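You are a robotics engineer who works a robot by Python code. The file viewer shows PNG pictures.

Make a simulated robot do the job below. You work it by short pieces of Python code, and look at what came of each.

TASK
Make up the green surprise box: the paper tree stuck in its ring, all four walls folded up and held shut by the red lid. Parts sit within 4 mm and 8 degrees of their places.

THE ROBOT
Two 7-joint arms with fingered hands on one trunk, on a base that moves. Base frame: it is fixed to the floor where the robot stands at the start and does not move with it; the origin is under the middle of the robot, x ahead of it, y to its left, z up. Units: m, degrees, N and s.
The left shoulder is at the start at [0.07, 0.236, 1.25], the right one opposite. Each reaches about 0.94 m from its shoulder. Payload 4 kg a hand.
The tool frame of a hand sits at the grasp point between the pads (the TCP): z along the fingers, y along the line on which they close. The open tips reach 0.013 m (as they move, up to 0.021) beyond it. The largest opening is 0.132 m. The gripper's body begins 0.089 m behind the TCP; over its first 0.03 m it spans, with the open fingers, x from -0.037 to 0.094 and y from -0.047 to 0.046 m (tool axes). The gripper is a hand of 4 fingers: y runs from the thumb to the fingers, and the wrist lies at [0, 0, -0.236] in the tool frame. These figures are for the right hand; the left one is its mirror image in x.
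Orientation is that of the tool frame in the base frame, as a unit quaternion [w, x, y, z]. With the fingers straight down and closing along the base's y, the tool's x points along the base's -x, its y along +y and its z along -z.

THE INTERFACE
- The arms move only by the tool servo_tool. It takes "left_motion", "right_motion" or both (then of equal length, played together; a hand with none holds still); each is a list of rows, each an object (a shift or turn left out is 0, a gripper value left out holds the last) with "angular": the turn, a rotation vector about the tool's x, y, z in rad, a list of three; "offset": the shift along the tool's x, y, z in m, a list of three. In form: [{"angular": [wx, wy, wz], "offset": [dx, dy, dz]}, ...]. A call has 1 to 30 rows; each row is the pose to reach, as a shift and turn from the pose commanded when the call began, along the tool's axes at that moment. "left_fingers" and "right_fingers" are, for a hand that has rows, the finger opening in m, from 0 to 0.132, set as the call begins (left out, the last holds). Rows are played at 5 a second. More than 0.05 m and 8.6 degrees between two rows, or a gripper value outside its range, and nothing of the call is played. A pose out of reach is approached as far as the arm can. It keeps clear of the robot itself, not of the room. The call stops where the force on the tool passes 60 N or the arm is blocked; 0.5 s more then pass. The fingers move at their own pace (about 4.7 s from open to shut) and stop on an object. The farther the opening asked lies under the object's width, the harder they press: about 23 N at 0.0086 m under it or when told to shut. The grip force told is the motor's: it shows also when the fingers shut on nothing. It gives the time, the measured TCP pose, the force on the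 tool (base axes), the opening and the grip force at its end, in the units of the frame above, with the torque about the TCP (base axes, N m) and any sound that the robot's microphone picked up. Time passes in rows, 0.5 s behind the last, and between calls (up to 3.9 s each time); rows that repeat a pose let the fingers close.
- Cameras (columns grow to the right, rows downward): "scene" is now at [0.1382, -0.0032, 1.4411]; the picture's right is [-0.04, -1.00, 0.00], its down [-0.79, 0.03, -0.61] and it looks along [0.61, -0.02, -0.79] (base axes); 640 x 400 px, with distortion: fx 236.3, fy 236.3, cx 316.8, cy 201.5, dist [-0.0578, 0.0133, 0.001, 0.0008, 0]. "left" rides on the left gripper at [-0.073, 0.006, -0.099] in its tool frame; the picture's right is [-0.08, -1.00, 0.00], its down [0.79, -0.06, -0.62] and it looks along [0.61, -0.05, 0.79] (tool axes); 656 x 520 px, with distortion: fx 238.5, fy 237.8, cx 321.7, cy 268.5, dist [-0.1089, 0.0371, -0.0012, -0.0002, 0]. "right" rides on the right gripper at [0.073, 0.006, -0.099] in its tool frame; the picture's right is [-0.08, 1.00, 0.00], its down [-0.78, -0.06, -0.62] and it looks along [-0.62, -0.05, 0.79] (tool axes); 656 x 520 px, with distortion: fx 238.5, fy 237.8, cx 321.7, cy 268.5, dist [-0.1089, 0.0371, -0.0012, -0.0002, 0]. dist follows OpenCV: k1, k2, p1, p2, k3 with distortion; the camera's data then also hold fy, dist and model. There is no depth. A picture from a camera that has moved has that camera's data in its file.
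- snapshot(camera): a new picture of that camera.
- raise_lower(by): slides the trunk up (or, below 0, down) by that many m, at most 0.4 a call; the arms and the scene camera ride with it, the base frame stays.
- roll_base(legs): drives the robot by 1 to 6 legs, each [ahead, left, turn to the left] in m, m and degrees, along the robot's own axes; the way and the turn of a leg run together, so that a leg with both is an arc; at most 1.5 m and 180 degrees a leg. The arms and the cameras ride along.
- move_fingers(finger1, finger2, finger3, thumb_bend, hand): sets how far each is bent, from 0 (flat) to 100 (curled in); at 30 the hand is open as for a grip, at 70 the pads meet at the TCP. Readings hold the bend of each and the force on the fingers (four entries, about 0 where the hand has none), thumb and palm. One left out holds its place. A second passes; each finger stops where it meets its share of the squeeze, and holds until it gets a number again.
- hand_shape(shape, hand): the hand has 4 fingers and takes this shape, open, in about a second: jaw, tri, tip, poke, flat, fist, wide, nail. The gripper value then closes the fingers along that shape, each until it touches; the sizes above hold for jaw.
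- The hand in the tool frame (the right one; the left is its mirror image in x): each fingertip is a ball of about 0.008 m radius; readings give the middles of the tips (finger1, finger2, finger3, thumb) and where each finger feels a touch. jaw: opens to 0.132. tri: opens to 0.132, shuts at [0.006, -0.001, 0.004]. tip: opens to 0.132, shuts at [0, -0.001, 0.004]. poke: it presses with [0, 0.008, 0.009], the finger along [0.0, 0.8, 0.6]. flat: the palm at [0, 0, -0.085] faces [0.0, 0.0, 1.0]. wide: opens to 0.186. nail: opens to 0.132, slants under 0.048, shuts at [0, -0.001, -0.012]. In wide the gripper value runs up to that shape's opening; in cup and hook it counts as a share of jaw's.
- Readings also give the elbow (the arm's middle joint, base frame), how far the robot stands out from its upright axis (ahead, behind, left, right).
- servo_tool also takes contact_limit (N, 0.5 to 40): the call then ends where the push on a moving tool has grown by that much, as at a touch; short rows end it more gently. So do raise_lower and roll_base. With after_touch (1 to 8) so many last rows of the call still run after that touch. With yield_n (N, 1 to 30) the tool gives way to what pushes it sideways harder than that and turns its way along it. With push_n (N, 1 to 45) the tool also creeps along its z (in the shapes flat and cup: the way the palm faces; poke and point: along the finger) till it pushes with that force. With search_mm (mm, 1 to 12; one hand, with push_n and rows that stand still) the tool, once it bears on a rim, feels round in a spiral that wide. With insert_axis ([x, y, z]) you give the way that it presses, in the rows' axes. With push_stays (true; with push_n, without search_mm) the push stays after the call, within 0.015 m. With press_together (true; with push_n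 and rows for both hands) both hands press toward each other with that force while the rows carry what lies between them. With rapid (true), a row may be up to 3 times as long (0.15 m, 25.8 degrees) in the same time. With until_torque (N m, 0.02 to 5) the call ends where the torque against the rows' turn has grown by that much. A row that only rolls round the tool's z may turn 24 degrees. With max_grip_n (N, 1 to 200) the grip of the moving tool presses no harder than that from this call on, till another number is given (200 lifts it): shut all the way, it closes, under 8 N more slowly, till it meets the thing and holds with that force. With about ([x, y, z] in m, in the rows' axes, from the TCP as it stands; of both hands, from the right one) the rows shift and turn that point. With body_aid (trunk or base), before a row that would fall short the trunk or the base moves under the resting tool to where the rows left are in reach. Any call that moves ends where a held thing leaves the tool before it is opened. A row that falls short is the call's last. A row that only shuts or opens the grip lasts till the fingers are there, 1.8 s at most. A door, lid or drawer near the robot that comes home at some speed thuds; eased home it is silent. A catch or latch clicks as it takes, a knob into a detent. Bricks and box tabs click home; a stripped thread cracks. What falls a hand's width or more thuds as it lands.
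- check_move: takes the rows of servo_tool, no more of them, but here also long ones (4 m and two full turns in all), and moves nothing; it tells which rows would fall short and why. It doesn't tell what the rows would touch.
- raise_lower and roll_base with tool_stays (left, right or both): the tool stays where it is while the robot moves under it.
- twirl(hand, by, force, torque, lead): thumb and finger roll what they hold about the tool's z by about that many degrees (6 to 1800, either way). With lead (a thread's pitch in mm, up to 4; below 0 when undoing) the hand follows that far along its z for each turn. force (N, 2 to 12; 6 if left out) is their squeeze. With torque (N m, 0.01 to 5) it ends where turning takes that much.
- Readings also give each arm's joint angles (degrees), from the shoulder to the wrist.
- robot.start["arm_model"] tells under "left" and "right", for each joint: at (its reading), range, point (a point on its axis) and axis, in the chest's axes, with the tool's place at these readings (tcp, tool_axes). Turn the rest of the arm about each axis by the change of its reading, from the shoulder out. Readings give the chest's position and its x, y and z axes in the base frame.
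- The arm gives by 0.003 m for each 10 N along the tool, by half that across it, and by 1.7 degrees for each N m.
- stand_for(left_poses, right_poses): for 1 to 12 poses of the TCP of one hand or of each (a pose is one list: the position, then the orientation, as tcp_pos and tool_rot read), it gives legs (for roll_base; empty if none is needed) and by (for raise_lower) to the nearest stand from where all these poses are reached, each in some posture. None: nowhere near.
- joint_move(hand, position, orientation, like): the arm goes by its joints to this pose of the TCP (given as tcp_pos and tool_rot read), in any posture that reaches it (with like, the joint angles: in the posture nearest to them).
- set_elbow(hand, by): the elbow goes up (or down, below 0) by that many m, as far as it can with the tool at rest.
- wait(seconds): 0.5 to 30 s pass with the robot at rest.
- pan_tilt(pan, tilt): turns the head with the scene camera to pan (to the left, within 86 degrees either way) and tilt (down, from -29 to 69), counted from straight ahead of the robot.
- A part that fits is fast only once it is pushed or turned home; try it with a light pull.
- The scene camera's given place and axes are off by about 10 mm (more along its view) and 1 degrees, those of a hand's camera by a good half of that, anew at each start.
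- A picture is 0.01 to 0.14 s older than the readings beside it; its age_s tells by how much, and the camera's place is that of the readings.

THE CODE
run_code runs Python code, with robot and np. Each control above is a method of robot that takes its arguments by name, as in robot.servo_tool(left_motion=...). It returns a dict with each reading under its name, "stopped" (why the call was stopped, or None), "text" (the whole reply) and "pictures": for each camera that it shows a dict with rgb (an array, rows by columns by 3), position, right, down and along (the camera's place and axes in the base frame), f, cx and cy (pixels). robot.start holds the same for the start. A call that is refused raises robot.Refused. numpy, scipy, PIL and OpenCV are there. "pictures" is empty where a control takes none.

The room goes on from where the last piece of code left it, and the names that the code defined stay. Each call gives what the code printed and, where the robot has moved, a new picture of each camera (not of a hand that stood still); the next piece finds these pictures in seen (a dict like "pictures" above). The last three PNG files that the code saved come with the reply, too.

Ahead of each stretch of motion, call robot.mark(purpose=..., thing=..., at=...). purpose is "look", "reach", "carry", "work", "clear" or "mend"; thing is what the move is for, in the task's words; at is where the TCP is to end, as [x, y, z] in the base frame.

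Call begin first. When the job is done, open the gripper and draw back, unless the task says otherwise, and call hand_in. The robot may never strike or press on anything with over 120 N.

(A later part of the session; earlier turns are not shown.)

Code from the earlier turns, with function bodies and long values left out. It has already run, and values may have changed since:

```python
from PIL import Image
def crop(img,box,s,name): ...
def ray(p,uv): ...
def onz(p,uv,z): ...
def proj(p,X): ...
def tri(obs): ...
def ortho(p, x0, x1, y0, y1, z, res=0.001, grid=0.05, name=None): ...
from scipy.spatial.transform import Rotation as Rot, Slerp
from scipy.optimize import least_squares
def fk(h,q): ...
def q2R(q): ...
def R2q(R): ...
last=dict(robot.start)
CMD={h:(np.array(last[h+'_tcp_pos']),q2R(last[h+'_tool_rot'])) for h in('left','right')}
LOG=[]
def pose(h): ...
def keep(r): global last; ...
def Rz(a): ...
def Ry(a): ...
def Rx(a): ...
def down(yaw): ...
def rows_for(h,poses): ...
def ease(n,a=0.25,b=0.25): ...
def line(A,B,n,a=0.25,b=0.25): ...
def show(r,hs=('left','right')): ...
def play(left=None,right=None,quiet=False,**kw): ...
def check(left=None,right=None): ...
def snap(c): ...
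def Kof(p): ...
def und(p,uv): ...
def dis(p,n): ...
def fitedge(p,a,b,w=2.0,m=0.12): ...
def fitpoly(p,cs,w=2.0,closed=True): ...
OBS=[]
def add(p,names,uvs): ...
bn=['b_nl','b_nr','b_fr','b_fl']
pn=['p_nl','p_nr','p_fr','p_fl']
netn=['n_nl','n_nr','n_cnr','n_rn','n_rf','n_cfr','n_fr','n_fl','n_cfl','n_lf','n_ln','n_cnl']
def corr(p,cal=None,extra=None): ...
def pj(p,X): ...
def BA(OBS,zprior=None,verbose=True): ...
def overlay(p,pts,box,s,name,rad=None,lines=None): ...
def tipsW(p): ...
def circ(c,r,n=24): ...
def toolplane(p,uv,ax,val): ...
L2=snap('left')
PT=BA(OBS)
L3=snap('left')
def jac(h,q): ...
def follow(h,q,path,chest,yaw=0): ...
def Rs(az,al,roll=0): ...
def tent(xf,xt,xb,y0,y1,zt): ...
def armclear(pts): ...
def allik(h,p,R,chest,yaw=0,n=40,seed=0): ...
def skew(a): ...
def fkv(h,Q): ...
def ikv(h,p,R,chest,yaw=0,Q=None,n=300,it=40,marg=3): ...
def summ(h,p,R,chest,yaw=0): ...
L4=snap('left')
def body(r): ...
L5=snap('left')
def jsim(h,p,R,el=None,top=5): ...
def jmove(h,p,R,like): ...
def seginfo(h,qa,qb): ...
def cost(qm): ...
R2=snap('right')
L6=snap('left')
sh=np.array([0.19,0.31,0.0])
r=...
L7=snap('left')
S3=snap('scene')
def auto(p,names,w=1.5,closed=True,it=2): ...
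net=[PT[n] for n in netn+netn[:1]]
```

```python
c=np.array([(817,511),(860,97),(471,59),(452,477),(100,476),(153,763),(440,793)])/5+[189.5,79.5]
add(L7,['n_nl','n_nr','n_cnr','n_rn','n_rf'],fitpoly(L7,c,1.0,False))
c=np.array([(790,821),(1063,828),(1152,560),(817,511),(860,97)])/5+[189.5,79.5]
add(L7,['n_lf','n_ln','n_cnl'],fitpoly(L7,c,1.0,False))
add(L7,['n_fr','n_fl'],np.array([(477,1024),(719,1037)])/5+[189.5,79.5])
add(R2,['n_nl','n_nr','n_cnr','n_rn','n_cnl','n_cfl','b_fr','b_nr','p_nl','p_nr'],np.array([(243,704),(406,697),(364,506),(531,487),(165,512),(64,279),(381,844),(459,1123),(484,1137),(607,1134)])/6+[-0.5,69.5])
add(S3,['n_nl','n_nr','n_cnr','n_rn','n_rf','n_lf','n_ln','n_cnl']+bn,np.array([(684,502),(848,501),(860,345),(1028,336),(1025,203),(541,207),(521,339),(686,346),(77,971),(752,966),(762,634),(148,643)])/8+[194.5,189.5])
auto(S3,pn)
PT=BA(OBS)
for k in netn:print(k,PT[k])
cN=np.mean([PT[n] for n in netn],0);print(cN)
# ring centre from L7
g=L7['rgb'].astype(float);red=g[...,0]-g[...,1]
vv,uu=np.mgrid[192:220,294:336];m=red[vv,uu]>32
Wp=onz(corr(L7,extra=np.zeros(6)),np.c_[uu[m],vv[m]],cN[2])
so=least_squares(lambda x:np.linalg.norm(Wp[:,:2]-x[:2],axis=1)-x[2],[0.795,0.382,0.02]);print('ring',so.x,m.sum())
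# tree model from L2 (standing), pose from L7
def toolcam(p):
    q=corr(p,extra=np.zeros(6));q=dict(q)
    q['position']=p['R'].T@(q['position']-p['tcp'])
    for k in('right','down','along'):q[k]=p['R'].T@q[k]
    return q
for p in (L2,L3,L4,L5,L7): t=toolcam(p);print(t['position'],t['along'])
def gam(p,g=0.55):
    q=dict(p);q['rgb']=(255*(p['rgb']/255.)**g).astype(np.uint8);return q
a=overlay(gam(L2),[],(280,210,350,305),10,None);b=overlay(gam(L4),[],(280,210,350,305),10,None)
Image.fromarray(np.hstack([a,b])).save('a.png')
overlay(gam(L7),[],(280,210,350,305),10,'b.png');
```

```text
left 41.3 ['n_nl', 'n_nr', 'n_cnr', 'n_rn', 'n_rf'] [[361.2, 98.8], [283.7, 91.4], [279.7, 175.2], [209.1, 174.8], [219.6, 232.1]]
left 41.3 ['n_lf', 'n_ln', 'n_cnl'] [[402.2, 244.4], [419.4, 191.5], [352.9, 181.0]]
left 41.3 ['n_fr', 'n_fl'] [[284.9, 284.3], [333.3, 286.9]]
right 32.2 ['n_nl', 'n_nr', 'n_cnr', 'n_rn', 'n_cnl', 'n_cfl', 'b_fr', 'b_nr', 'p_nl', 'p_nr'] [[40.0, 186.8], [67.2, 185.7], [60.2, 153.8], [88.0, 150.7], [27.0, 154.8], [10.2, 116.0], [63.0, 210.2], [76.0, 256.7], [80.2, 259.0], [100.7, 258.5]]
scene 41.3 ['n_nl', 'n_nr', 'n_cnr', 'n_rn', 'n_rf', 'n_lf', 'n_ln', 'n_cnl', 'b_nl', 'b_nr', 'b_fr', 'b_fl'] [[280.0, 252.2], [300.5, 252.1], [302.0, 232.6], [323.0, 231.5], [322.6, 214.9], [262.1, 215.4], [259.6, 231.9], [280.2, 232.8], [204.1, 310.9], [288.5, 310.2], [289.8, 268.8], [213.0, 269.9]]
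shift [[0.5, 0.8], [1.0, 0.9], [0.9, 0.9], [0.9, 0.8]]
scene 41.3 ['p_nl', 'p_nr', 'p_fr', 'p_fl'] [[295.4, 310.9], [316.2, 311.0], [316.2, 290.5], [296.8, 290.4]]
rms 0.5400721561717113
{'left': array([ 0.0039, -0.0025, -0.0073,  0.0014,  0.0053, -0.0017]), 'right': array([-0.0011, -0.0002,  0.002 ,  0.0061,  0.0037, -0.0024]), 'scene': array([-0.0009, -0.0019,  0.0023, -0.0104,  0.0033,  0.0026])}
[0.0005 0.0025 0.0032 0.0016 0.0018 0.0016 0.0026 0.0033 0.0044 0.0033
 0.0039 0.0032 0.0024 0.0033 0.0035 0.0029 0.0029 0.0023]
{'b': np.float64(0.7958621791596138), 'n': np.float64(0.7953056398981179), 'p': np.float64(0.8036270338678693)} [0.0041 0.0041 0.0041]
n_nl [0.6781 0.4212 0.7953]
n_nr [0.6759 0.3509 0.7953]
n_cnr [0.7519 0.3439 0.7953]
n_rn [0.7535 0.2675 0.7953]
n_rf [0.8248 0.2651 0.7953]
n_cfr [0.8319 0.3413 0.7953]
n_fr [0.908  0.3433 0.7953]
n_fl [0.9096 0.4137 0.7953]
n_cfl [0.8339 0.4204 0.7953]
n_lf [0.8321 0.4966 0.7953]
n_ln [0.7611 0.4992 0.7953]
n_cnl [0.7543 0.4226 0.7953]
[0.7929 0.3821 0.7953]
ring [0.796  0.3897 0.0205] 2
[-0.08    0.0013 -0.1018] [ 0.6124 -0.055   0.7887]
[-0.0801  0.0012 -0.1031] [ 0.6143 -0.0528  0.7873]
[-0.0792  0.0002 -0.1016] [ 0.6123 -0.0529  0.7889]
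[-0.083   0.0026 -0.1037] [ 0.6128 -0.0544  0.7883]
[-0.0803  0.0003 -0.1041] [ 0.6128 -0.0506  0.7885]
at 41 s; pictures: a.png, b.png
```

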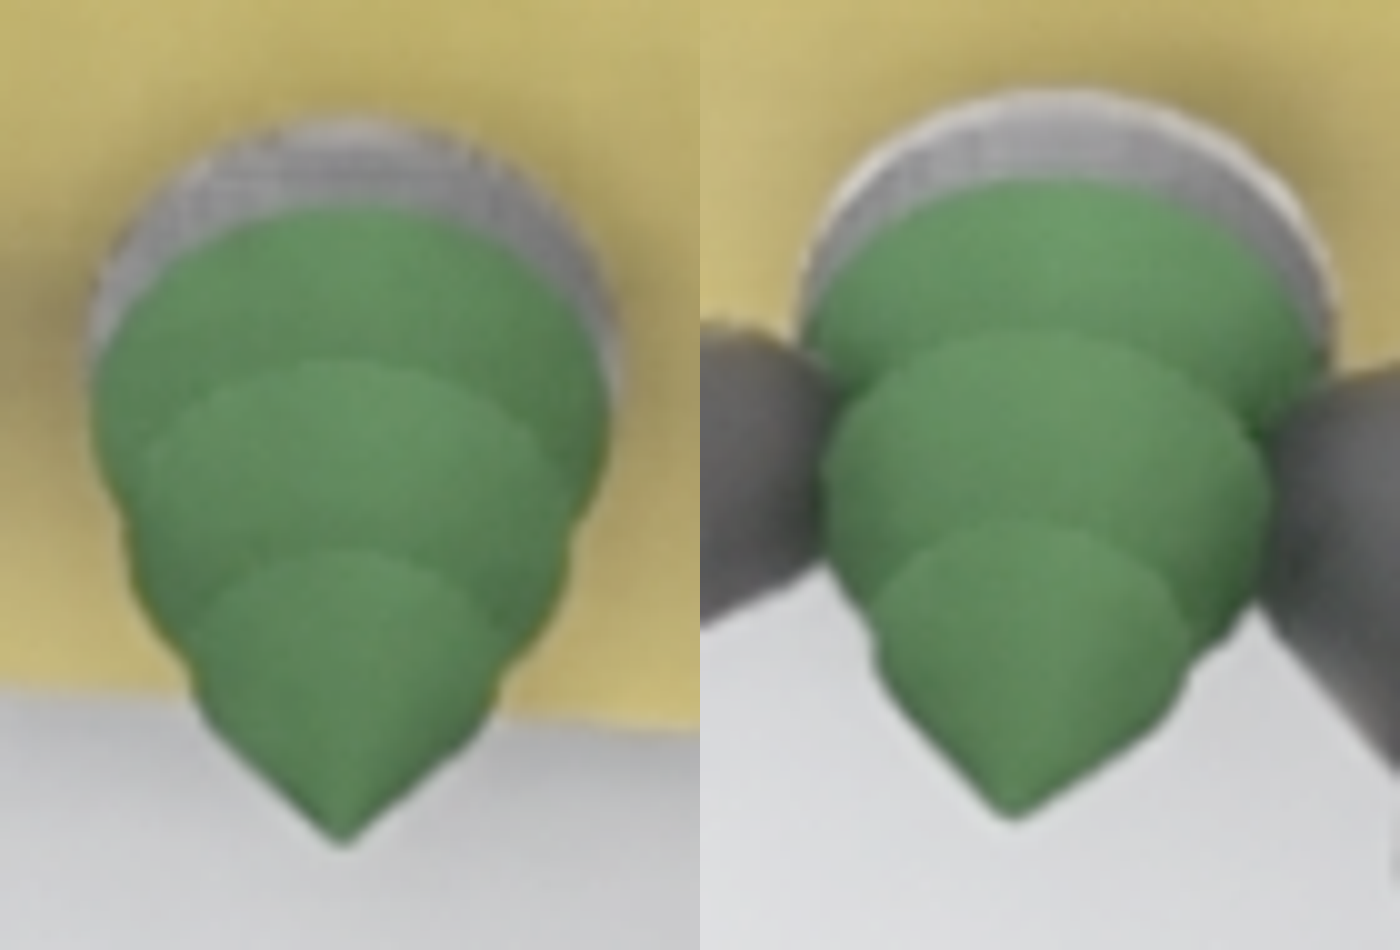

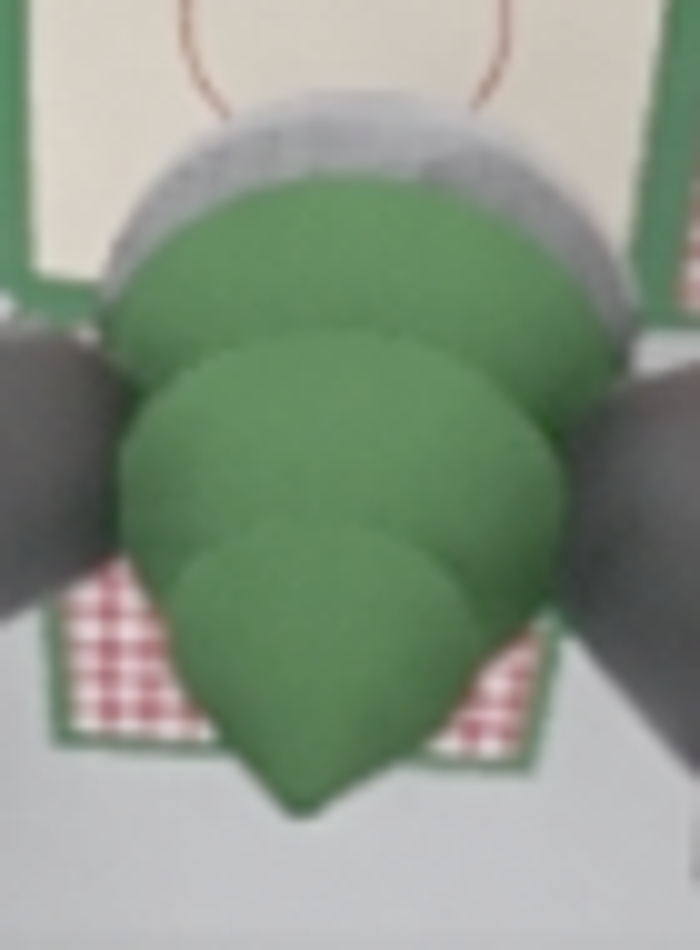

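```python
MOUNT={}
for h in('left','right'):
    ps=[e for e in LOG if e['cam']==h]
    Rm=Rot.from_matrix([e['R'].T@np.array([e['right'],e['down'],e['along']]).T for e in ps]).mean().as_matrix()
    print(np.mean([e['R'].T@(e['position']-e['tcp']) for e in ps],0))
    MOUNT[h]=(np.array([-0.073 if h=='left' else 0.073,0.006,-0.099]),Rm)
def toolcam(p):
    q=dict(p);q['position']=MOUNT[p['cam']][0];q['right'],q['down'],q['along']=MOUNT[p['cam']][1].T
    return corr(q,extra=np.zeros(6))
def hcam(p,tcp=None,R=None):
    q=toolcam(p);tcp=p['tcp'] if tcp is None else tcp;R=p['R'] if R is None else R
    q['position']=tcp+R@q['position']
    for k in('right','down','along'):q[k]=R@q[k]
    return q
o2=[[(85,370),(130,240),(220,150),(355,115),(480,150),(575,235),(623,370)],[(92,410),(130,305),(230,230),(350,205),(480,235),(575,320),(608,420)],[(128,540),(160,440),(250,375),(345,358),(450,380),(535,445),(570,550)],[(192,680),(215,610),(340,550),(470,610),(499,690)],[(342,846)]]
o7=[[(102,300),(150,200),(230,125),(370,88),(480,110),(590,200),(636,330)],[(105,330),(150,255),(240,195),(350,173),(470,197),(570,270),(617,350)],[(121,480),(150,400),(240,342),(340,326),(450,350),(530,410),(567,500)],[(167,620),(200,558),(315,516),(440,560),(478,640)],[(301,818)]]
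cv=lambda o:np.array(o)/10+[279.5,209.5]
cT=np.mean([PT[n] for n in pn],0);c2=corr(L2);TM=[]
for i,o in enumerate(o2):
    if i<4: so=least_squares(lambda x:np.linalg.norm((onz(c2,cv(o),cT[2]+x[0])-cT)[:,:2],axis=1)-x[1],[0.01*i,0.015],x_scale=0.001);TM.append(so.x)
    else: so=least_squares(lambda x:(onz(c2,cv(o),cT[2]+x[0])-cT)[0,:2],[0.045],x_scale=0.001);TM.append([so.x[0],0])
print(np.array(TM))
tc=toolcam(L7)
def fit_tree(oo):
    def res(x):
        ax=np.array([x[3],x[4],-1.]);ax/=np.linalg.norm(ax);r=[]
        for (h_,rad),o in zip(TM,oo):
            c=x[:3]+ax*h_;d=ray(tc,cv(o));X=tc['position']+d*((c-tc['position'])@ax/(d@ax))[:,None]
            r.append(np.linalg.norm(X-c,axis=1)-rad if rad else (X-c)[0])
        return np.concatenate(r)*1000
    so=least_squares(res,[0,0,0.025,0,0]);print(so.x,np.sqrt(np.mean(so.fun**2)));return so.x
fit_tree(o2);xt=fit_tree(o7)
ru=np.array([(542,665),(560,612),(623,585),(685,612),(705,665),(688,704),(563,707)])/5+[189.5,79.5]
for cam in (hcam(L7),corr(L7)):
    Wp=onz(cam,ru,cN[2]);print('ring',least_squares(lambda x:np.linalg.norm(Wp[:,:2]-x[:2],axis=1)-x[2],[0.795,0.382,0.02],x_scale=0.001).x)
print(CMD['left'],pose('left'))
```

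```text
[-0.0736  0.0048 -0.0988]
[ 0.0737  0.0051 -0.0991]
[[0.0011 0.017 ]
 [0.009  0.0157]
 [0.0205 0.0126]
 [0.0321 0.0082]
 [0.0452 0.    ]]
[ 0.0022 -0.0002  0.026  -0.0072 -0.0041] 0.19369333050730808
[-0.0003 -0.0012  0.0249 -0.0157  0.0658] 0.19583123082004736
ring [0.793  0.3807 0.0187]
ring [0.7929 0.3822 0.0188]
(array([0.7548, 0.3823, 0.9499]), array([[ 0.9992, -0.0389, -0.0019],
       [-0.0389, -0.9992,  0.004 ],
       [-0.0021, -0.004 , -1.    ]])) (array([0.7552, 0.3821, 0.9493]), array([[ 0.9995, -0.032 ,  0.0001],
       [-0.032 , -0.9995,  0.004 ],
       [-0.0001, -0.004 , -1.    ]]))
at 41 s; pictures: none, as the robot has not moved
```

```python
axT=np.array([-0.010,0.066,-1.]);axT/=np.linalg.norm(axT)
Rlev=Rot.align_vectors([[0,0,-1]],[axT])[0].as_matrix()
bT=np.array([-0.0003,-0.0012,0.0249])
def treepose(c,yaw):
    R=down(yaw)@Rlev;return (np.array(c)-R@bT,R)
ring=np.array([0.7929,0.3818,0.7953])
A=CMD['left'];c0_=A[0]+A[1]@bT
n=19;path=[]
for s in ease(n,0.25,0.4):
    sx=min(1,s*1.25);sx=sx*(2-sx)*0.5+sx*0.5
    c=np.r_[c0_[:2]+(ring-c0_)[:2]*sx,c0_[2]+(ring[2]+0.010-c0_[2])*s]
    R=down(177.8+90.4*s)@Rot.from_rotvec(Rot.from_matrix(Rlev).as_rotvec()*s).as_matrix()
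    path.append((c-R@bT,R))
check(left=path)
r=play(left=path)
L8=snap('left')
c8=hcam(L8)
overlay(gam(c8),[],(220,160,420,320),6,'a.png',lines=[[PT[n] for n in netn+netn[:1]],circ(ring,0.0188)]);
```

```text
every row is in reach
left fingertips at the last pose, as now bent (base frame): [[0.87, 0.358, 0.832], [0.811, 0.382, 0.826], [0.871, 0.404, 0.832], [0.773, 0.383, 0.826]]
t 45.9 stopped: None
left pos [0.7926, 0.3821, 0.8311] rot [0.027, 0.717, 0.697, 0.021] F [-0.3, -0.7, 0.4] T [-0.02, -0.02, 0.01] open 0.0214 grip 6.4
   ff [0.0, 4.6, 0.0, 0.0, 4.6, 0.0] tips [[-0.0231, 0.0775, 0.0037], [0.0001, 0.0176, 0.0051], [0.0226, 0.0777, 0.0035], [0.0002, -0.02, 0.0027]] q [73.7, 9.4, -102.9, 57.0, -65.1, -7.8, 136.5] elbow [0.5855, 0.5752, 1.2516]
  > left_touch: [-, [-0.0004, 0.0139, 0.0055], -, [-0.0001, -0.0119, 0.0043]]
  > left joints allow a turn about the tool's z of: [340.0, -200.0]
at 46 s; pictures: scene, left, a.png
```

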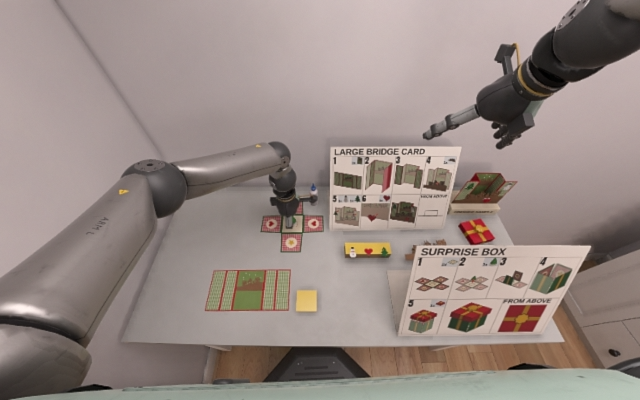

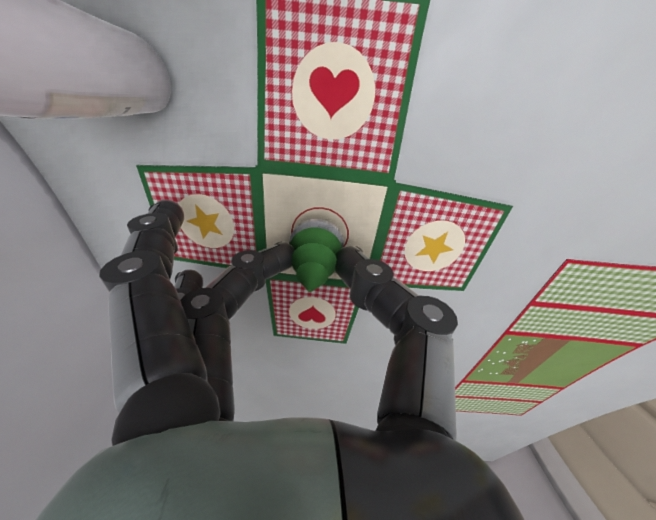

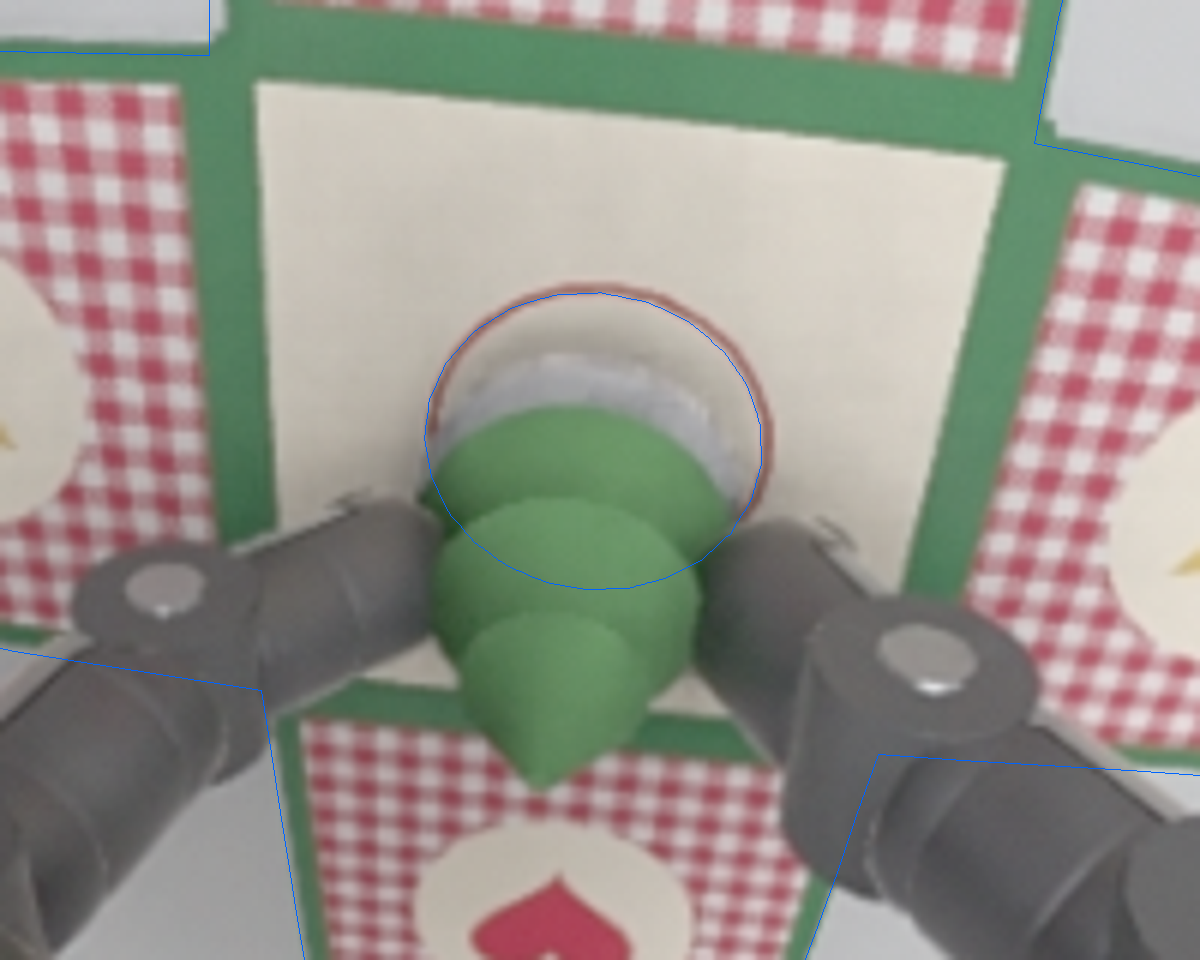

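```python
ru=np.array([(434,425),(450,365),(510,307),(595,287),(680,303),(745,362),(768,440),(755,505)])/6+[219.5,159.5]
Wp=onz(c8,ru,cN[2]);rc=least_squares(lambda x:np.linalg.norm(Wp[:,:2]-x[:2],axis=1)-x[2],[0.795,0.382,0.02],x_scale=0.001).x
tb=L8['tcp']+L8['R']@bT;d=rc[:2]-tb[:2];print(rc,tb,d,L8['R']@axT)
print('glue',onz(c8,[(173,88),(150,112),(160,55)],0.795))
A=CMD['left']
path=[(A[0]+np.r_[d*min(1,(i+1)/2),-z],A[1]) for i,z in enumerate([0.002,0.004,0.006,0.0075]+list(np.arange(0.0085,0.019,0.001)))]
r=play(left=path,contact_limit=2.0)
L9=snap('left');overlay(gam(L9),[],(220,160,420,320),6,'a.png');
```

```text
[0.792  0.3809 0.0187] [0.7931 0.3816 0.8062] [-0.0011 -0.0007] [-0.0021 -0.0024  1.    ]
glue [[0.8707 0.3027 0.795 ]
 [0.8872 0.3137 0.795 ]
 [0.8728 0.2904 0.795 ]]
t 48.0 stopped: stopped in row 8 (left hand): the force on the tool changed by as much as was asked; the commanded pose now lies on the row's line, as far along as the tool got
left pos [0.7921, 0.3823, 0.8218] rot [0.027, 0.716, 0.697, 0.02] F [0.1, 0.1, 0.7] T [0.02, -0.01, 0.0] open 0.0233 grip 5.9
   ff [0.1, 5.4, 0.0, 0.0, 5.4, 0.0] tips [[-0.0231, 0.0775, 0.0037], [0.0, 0.0178, 0.0056], [0.0226, 0.0777, 0.0035], [-0.0005, -0.0213, 0.0029]] q [72.8, 8.8, -103.1, 55.6, -64.3, -7.9, 135.8] elbow [0.5852, 0.5689, 1.2486]
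  > left_touch: [-, [-0.0009, 0.0117, 0.0056], -, [0.0003, -0.0143, 0.0043]]
  > left joints allow a turn about the tool's z of: [330.0, -190.0]
at 48 s; pictures: scene, left, a.png
```

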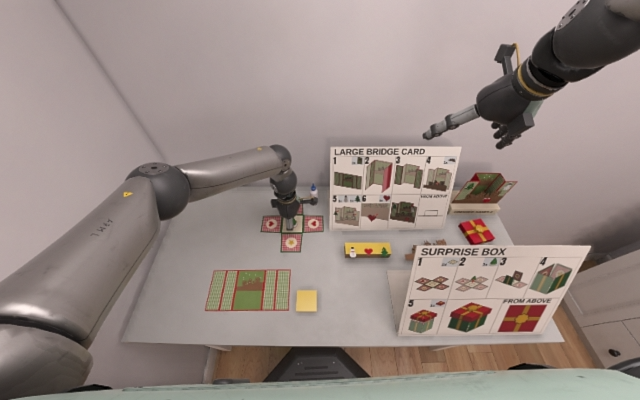

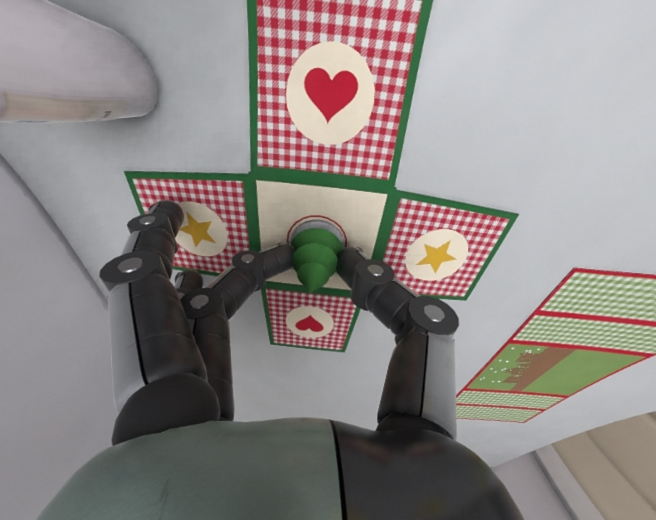

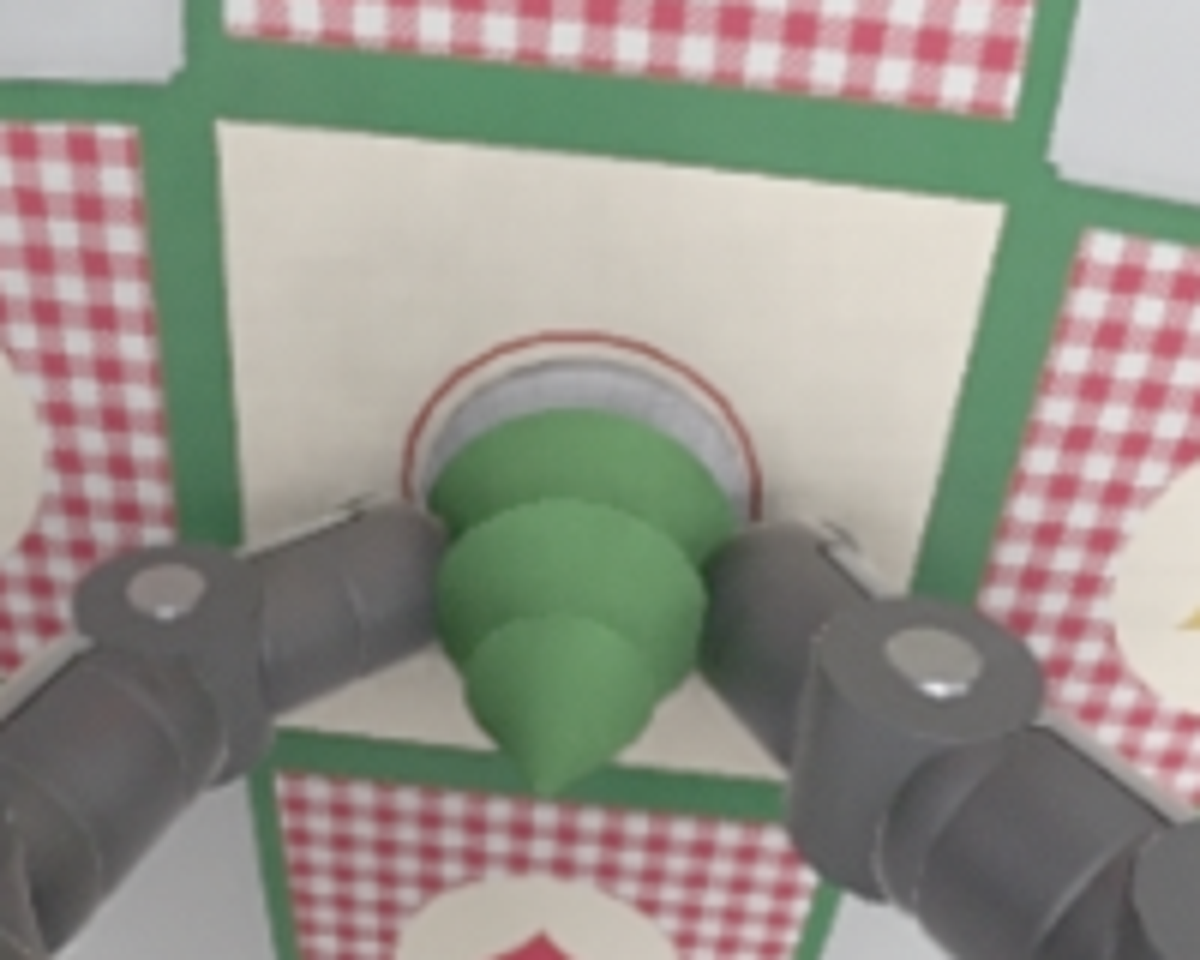

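```python
robot.mark(purpose='work',thing='paper tree',at=[0.792,0.382,0.821])
A=CMD['left']
r=play(left=[A]*13,push_n=5)
L10=snap('left');overlay(gam(L10),[],(220,160,420,320),6,'a.png');
```

```text
t 50.7 stopped: None
left pos [0.7923, 0.3818, 0.8218] rot [0.027, 0.716, 0.697, 0.021] F [0.0, -0.6, 4.9] T [-0.01, 0.03, 0.0] open 0.0239 grip 5.9
   ff [0.0, 5.6, 0.1, 0.1, 6.0, 0.0] tips [[-0.0231, 0.0775, 0.0037], [0.0, 0.0178, 0.0056], [0.0226, 0.0777, 0.0035], [-0.0001, -0.0203, 0.0018]] q [72.6, 8.7, -103.0, 55.3, -64.2, -7.9, 135.6] elbow [0.5865, 0.5696, 1.2479]
  > left_mean force: [-0.25, 0.11, 4.21]
  > left_touch: [-, [-0.0007, 0.013, 0.0071], -, [0.0001, -0.0136, 0.0063]]
  > right_mean force: [-0.05, 0.04, -0.05]
  > left joints allow a turn about the tool's z of: [330.0, -190.0]
at 51 s; pictures: scene, a.png
```

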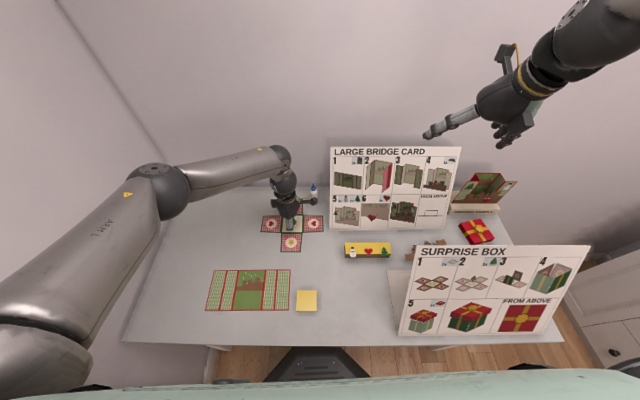

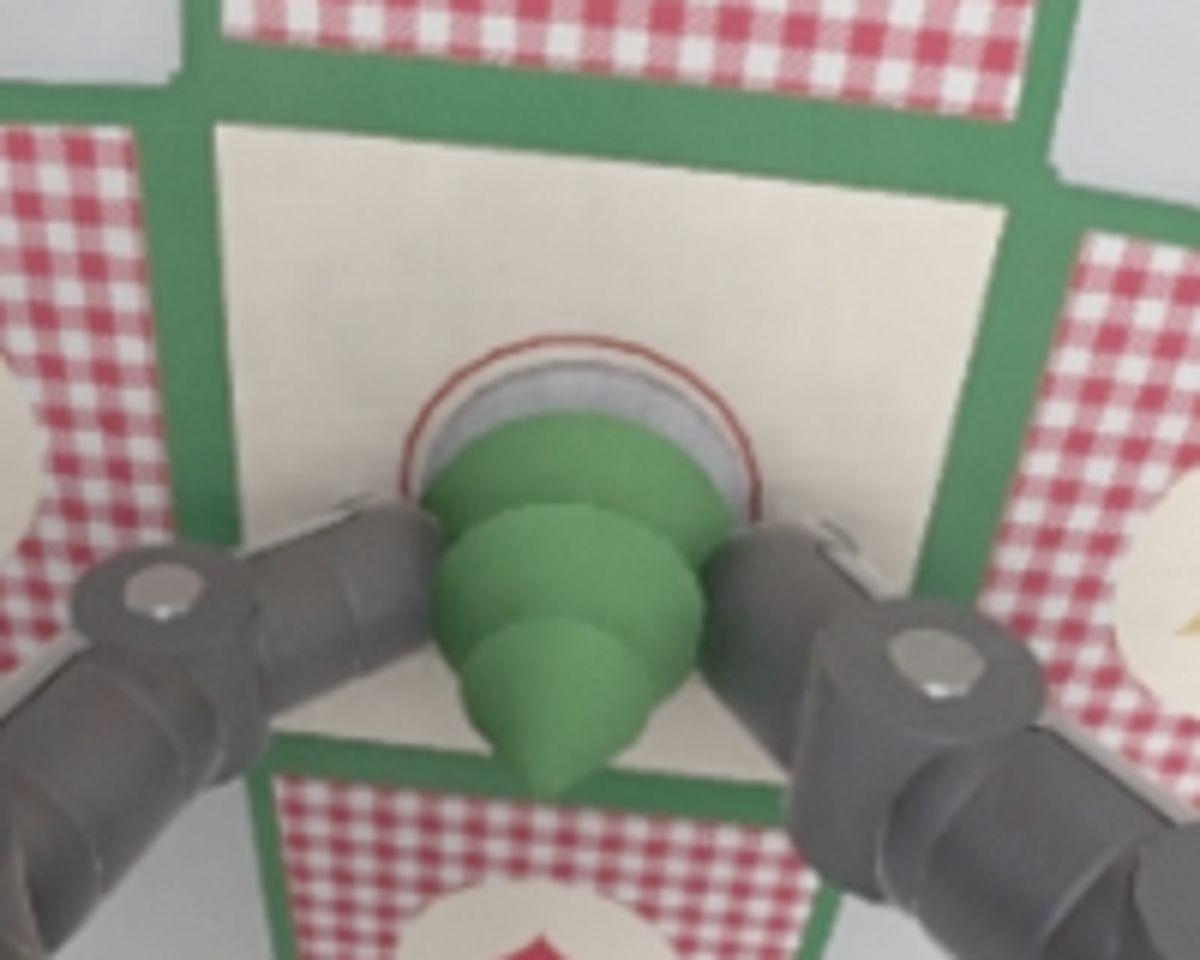

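```python
print(last['left_bend'])
r=keep(robot.move_fingers(finger1=66,finger3=66,hand='left'));show(r,['left']);print(last['left_bend'])
ff=last['left_finger forces']
if ff[1]>2.5 and ff[4]>2.5:
    A=CMD['left'];B=(A[0]+[0,0,0.005],A[1])
    r=play(left=line(A,B,5,0,0)+[B]*2)
L11=snap('left');overlay(gam(L11),[],(220,160,420,320),6,'a.png');
```

```text
[26.0, 64.0, 27.0, 62.0]
t 51.8 stopped: None
left pos [0.7923, 0.3818, 0.8218] rot [0.028, 0.716, 0.697, 0.02] F [0.1, 0.6, 5.0] T [0.03, 0.04, 0.02] open 0.0751 grip 5.7
   ff [0.0, 5.6, 0.1, 0.1, 6.2, 0.1] tips [[-0.0233, 0.0674, 0.0082], [0.0, 0.0178, 0.0056], [0.0227, 0.0669, 0.0082], [-0.0001, -0.0203, 0.0018]] q [72.6, 8.8, -103.0, 55.3, -64.2, -7.9, 135.6] elbow [0.5865, 0.5696, 1.2479]
  > left_mean force: [-0.24, 0.26, 4.81]
  > left_touch: [-, [-0.0011, 0.013, 0.007], -, [0.0001, -0.0142, 0.0054]]
  > right_mean force: [-0.25, -0.06, -0.09]
[34.0, 64.0, 34.0, 62.0]
t 53.4 stopped: None
left pos [0.7901, 0.3816, 0.8235] rot [0.027, 0.716, 0.697, 0.02] F [0.0, 0.6, -0.5] T [-0.01, -0.03, 0.02] open 0.0734 grip 4.9
   ff [0.0, 4.9, 0.0, 0.0, 4.7, 0.1] tips [[-0.0232, 0.0653, 0.0083], [0.0, 0.0178, 0.0056], [0.0237, 0.0649, 0.0094], [0.0004, -0.0211, 0.0029]] q [72.8, 9.1, -102.8, 56.2, -64.5, -8.2, 136.0] elbow [0.5855, 0.5708, 1.2462]
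  > left_mean force: [-0.35, 0.21, -0.53]
  > left_touch: [-, [-0.0009, 0.0129, 0.006], -, [0.0003, -0.0135, 0.0054]]
  > right_mean force: [-0.29, 0.29, -0.07]
  > left joints allow a turn about the tool's z of: [330.0, -190.0]
at 53 s; pictures: scene, left, a.png
```

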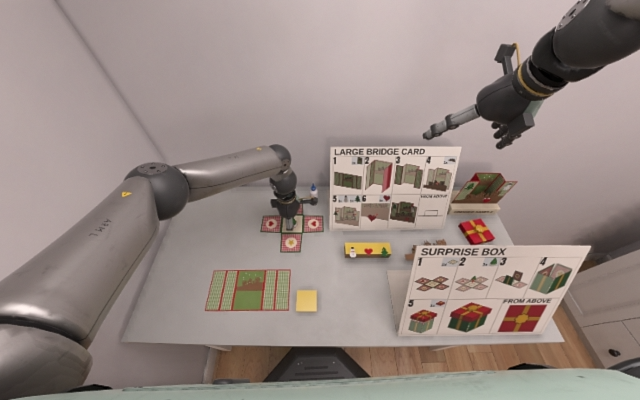

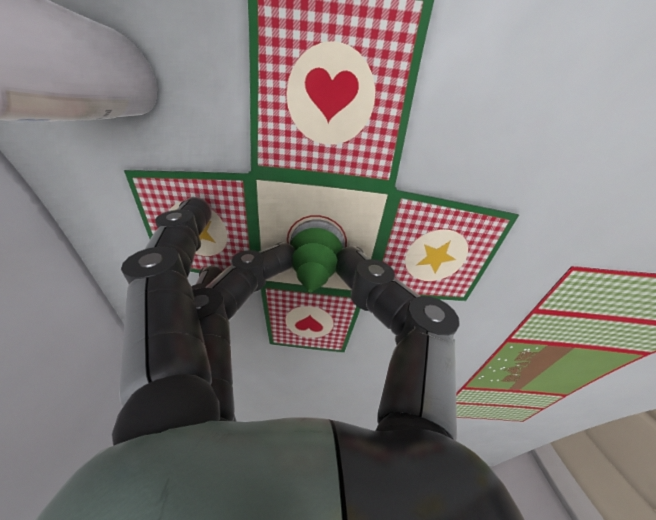

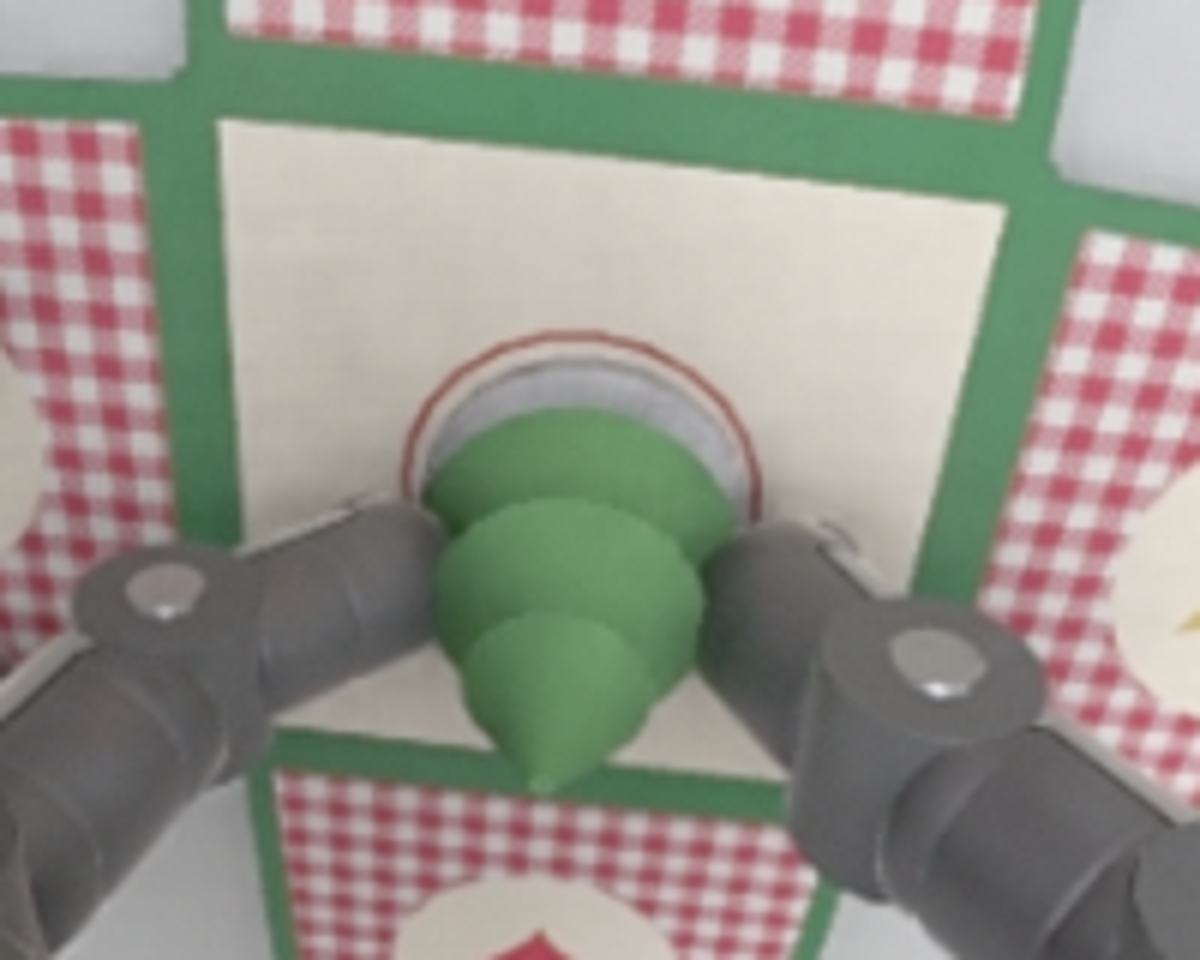

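```python
A=CMD['left'];B=(A[0]+[0,0,0.008],A[1])
r=play(left=line(A,B,5,0.3,0.2));print(last['left_bend'])
L12=snap('left');overlay(gam(L12),[],(220,160,420,320),6,'a.png')
Image.fromarray(((L12['rgb'].astype(int)+L11['rgb'])//2).astype(np.uint8)).resize((1312,1040)).save('b.png')
```

```text
t 54.5 stopped: None
left pos [0.7916, 0.3827, 0.8304] rot [0.028, 0.716, 0.697, 0.021] F [0.3, 0.9, -0.3] T [0.01, 0.05, -0.02] open 0.0734 grip 4.6
   ff [0.0, 4.8, 0.0, 0.1, 4.7, 0.1] tips [[-0.0232, 0.0653, 0.0083], [0.0, 0.0178, 0.0056], [0.0237, 0.0649, 0.0094], [0.0004, -0.0211, 0.0029]] q [73.4, 9.7, -102.2, 57.6, -65.4, -8.5, 136.6] elbow [0.5857, 0.578, 1.2521]
  > left_touch: [-, [-0.0011, 0.0129, 0.006], -, [-0.0003, -0.0142, 0.0045]]
  > left joints allow a turn about the tool's z of: [340.0, -200.0]
[35.0, 64.0, 35.0, 62.0]
at 55 s; pictures: scene, left, a.png, b.png
```

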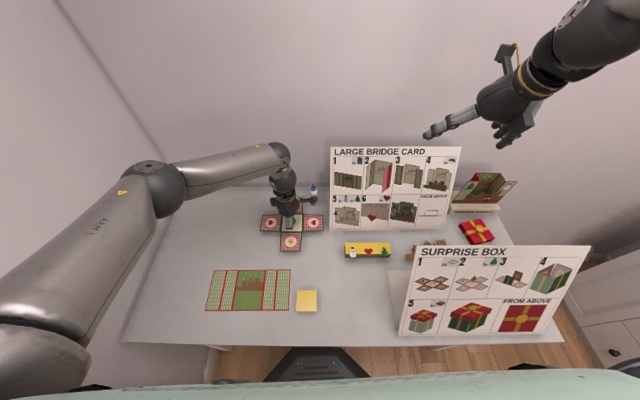

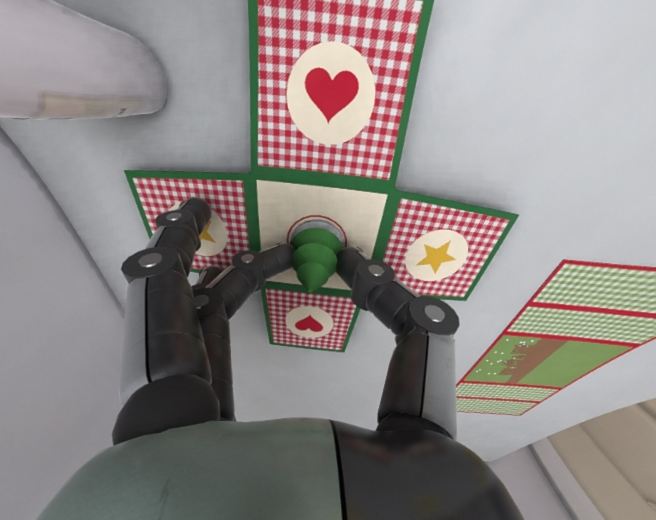

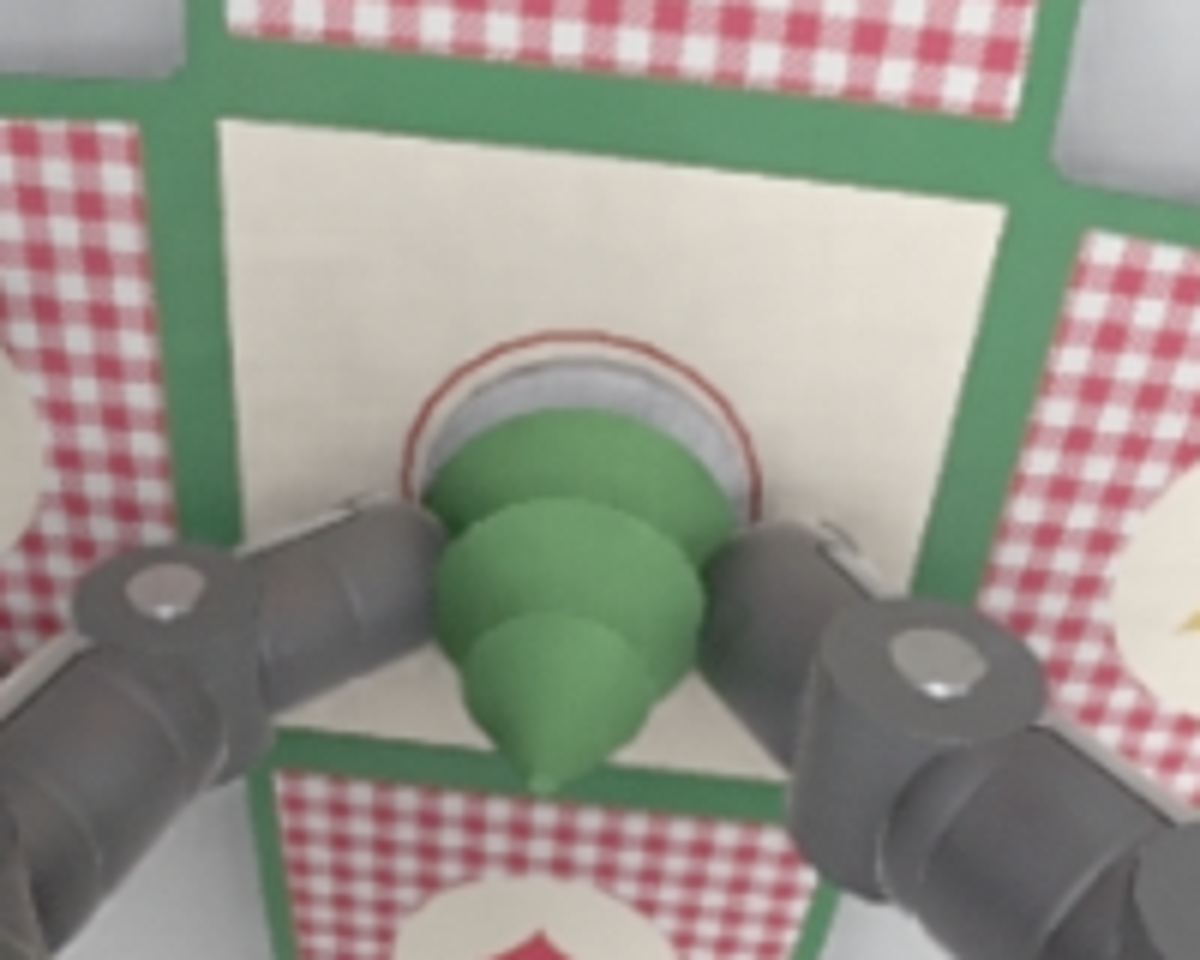

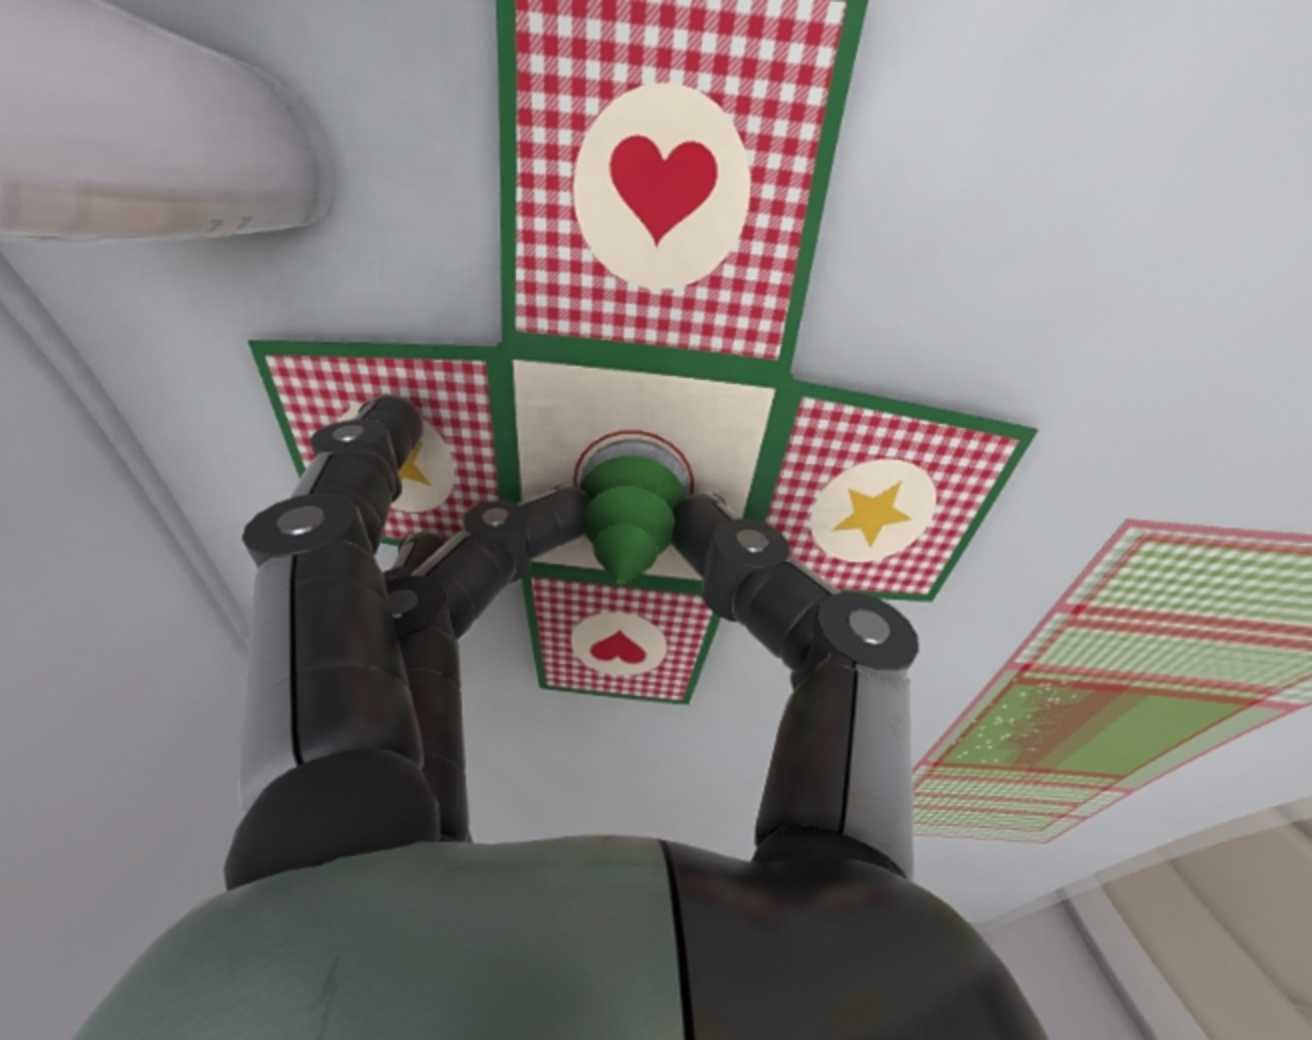

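```python
robot.mark(purpose='reach',thing='walls of the box',at=[0.66,0.40,0.81])
for k in range(4):
    r=keep(robot.move_fingers(finger1=66,finger3=66,hand='left'));print(last['time'],last['left_bend'],last['left_finger forces'],r['stopped'])
    if min(last['left_bend'][0],last['left_bend'][2])>=63 or last['left_finger forces'][1]<2.5:break
r=keep(robot.hand_shape(shape='poke',hand='right'));show(r);print(last['right_bend'],last['left_bend'])
R4=snap('right');S4=snap('scene')
crop(gam(S4)['rgb'],(410,20,610,180),6,'a.png')
```

```text
55.5 [40.0, 64.0, 40.0, 62.0] [0.0, 4.9, 0.0, 0.0, 4.5, 0.1] None
56.5 [46.0, 64.0, 46.0, 62.0] [0.0, 4.7, 0.0, 0.0, 4.6, 0.1] None
57.4 [52.0, 64.0, 52.0, 62.0] [0.0, 4.6, 0.0, 0.0, 4.5, 0.1] None
58.3 [57.0, 64.0, 57.0, 62.0] [0.0, 4.7, 0.0, 0.0, 4.6, 0.0] None
t 59.9 stopped: None
left pos [0.7916, 0.3829, 0.8303] rot [0.027, 0.716, 0.697, 0.02] F [0.3, 0.4, 0.2] T [0.0, 0.02, -0.03] open 0.038 grip 4.8
   ff [0.0, 4.7, 0.0, 0.0, 4.6, 0.1] tips [[-0.0232, 0.0265, 0.0114], [0.0, 0.0178, 0.0056], [0.0223, 0.0264, 0.0111], [0.0004, -0.0211, 0.0029]] q [73.4, 9.7, -102.3, 57.5, -65.4, -8.5, 136.6] elbow [0.5857, 0.578, 1.2521]
right pos [0.7046, -0.0091, 1.2594] rot [-0.002, 0.976, -0.004, 0.216] F [1.2, 0.6, 0.1] T [0.01, -0.01, 0.02] open 0.0 grip 0.0
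   ff [0.0, 0.0, 0.0, 0.0, 0.0, 0.0] tips [[0.0232, 0.0091, -0.0322], [0.0001, 0.0133, -0.0304], [-0.0229, 0.0088, -0.0316], [-0.0001, 0.001, 0.0021]] q [143.6, 61.6, -118.0, 122.5, -80.8, 9.7, -121.2] elbow [0.3763, -0.2136, 1.501]
  > left_touch: [-, [-0.001, 0.0118, 0.0058], -, [0.0001, -0.014, 0.005]]
[81.0, 79.0, 81.0, 90.0] [57.0, 64.0, 57.0, 62.0]
at 60 s; pictures: scene, right, left, a.png
```

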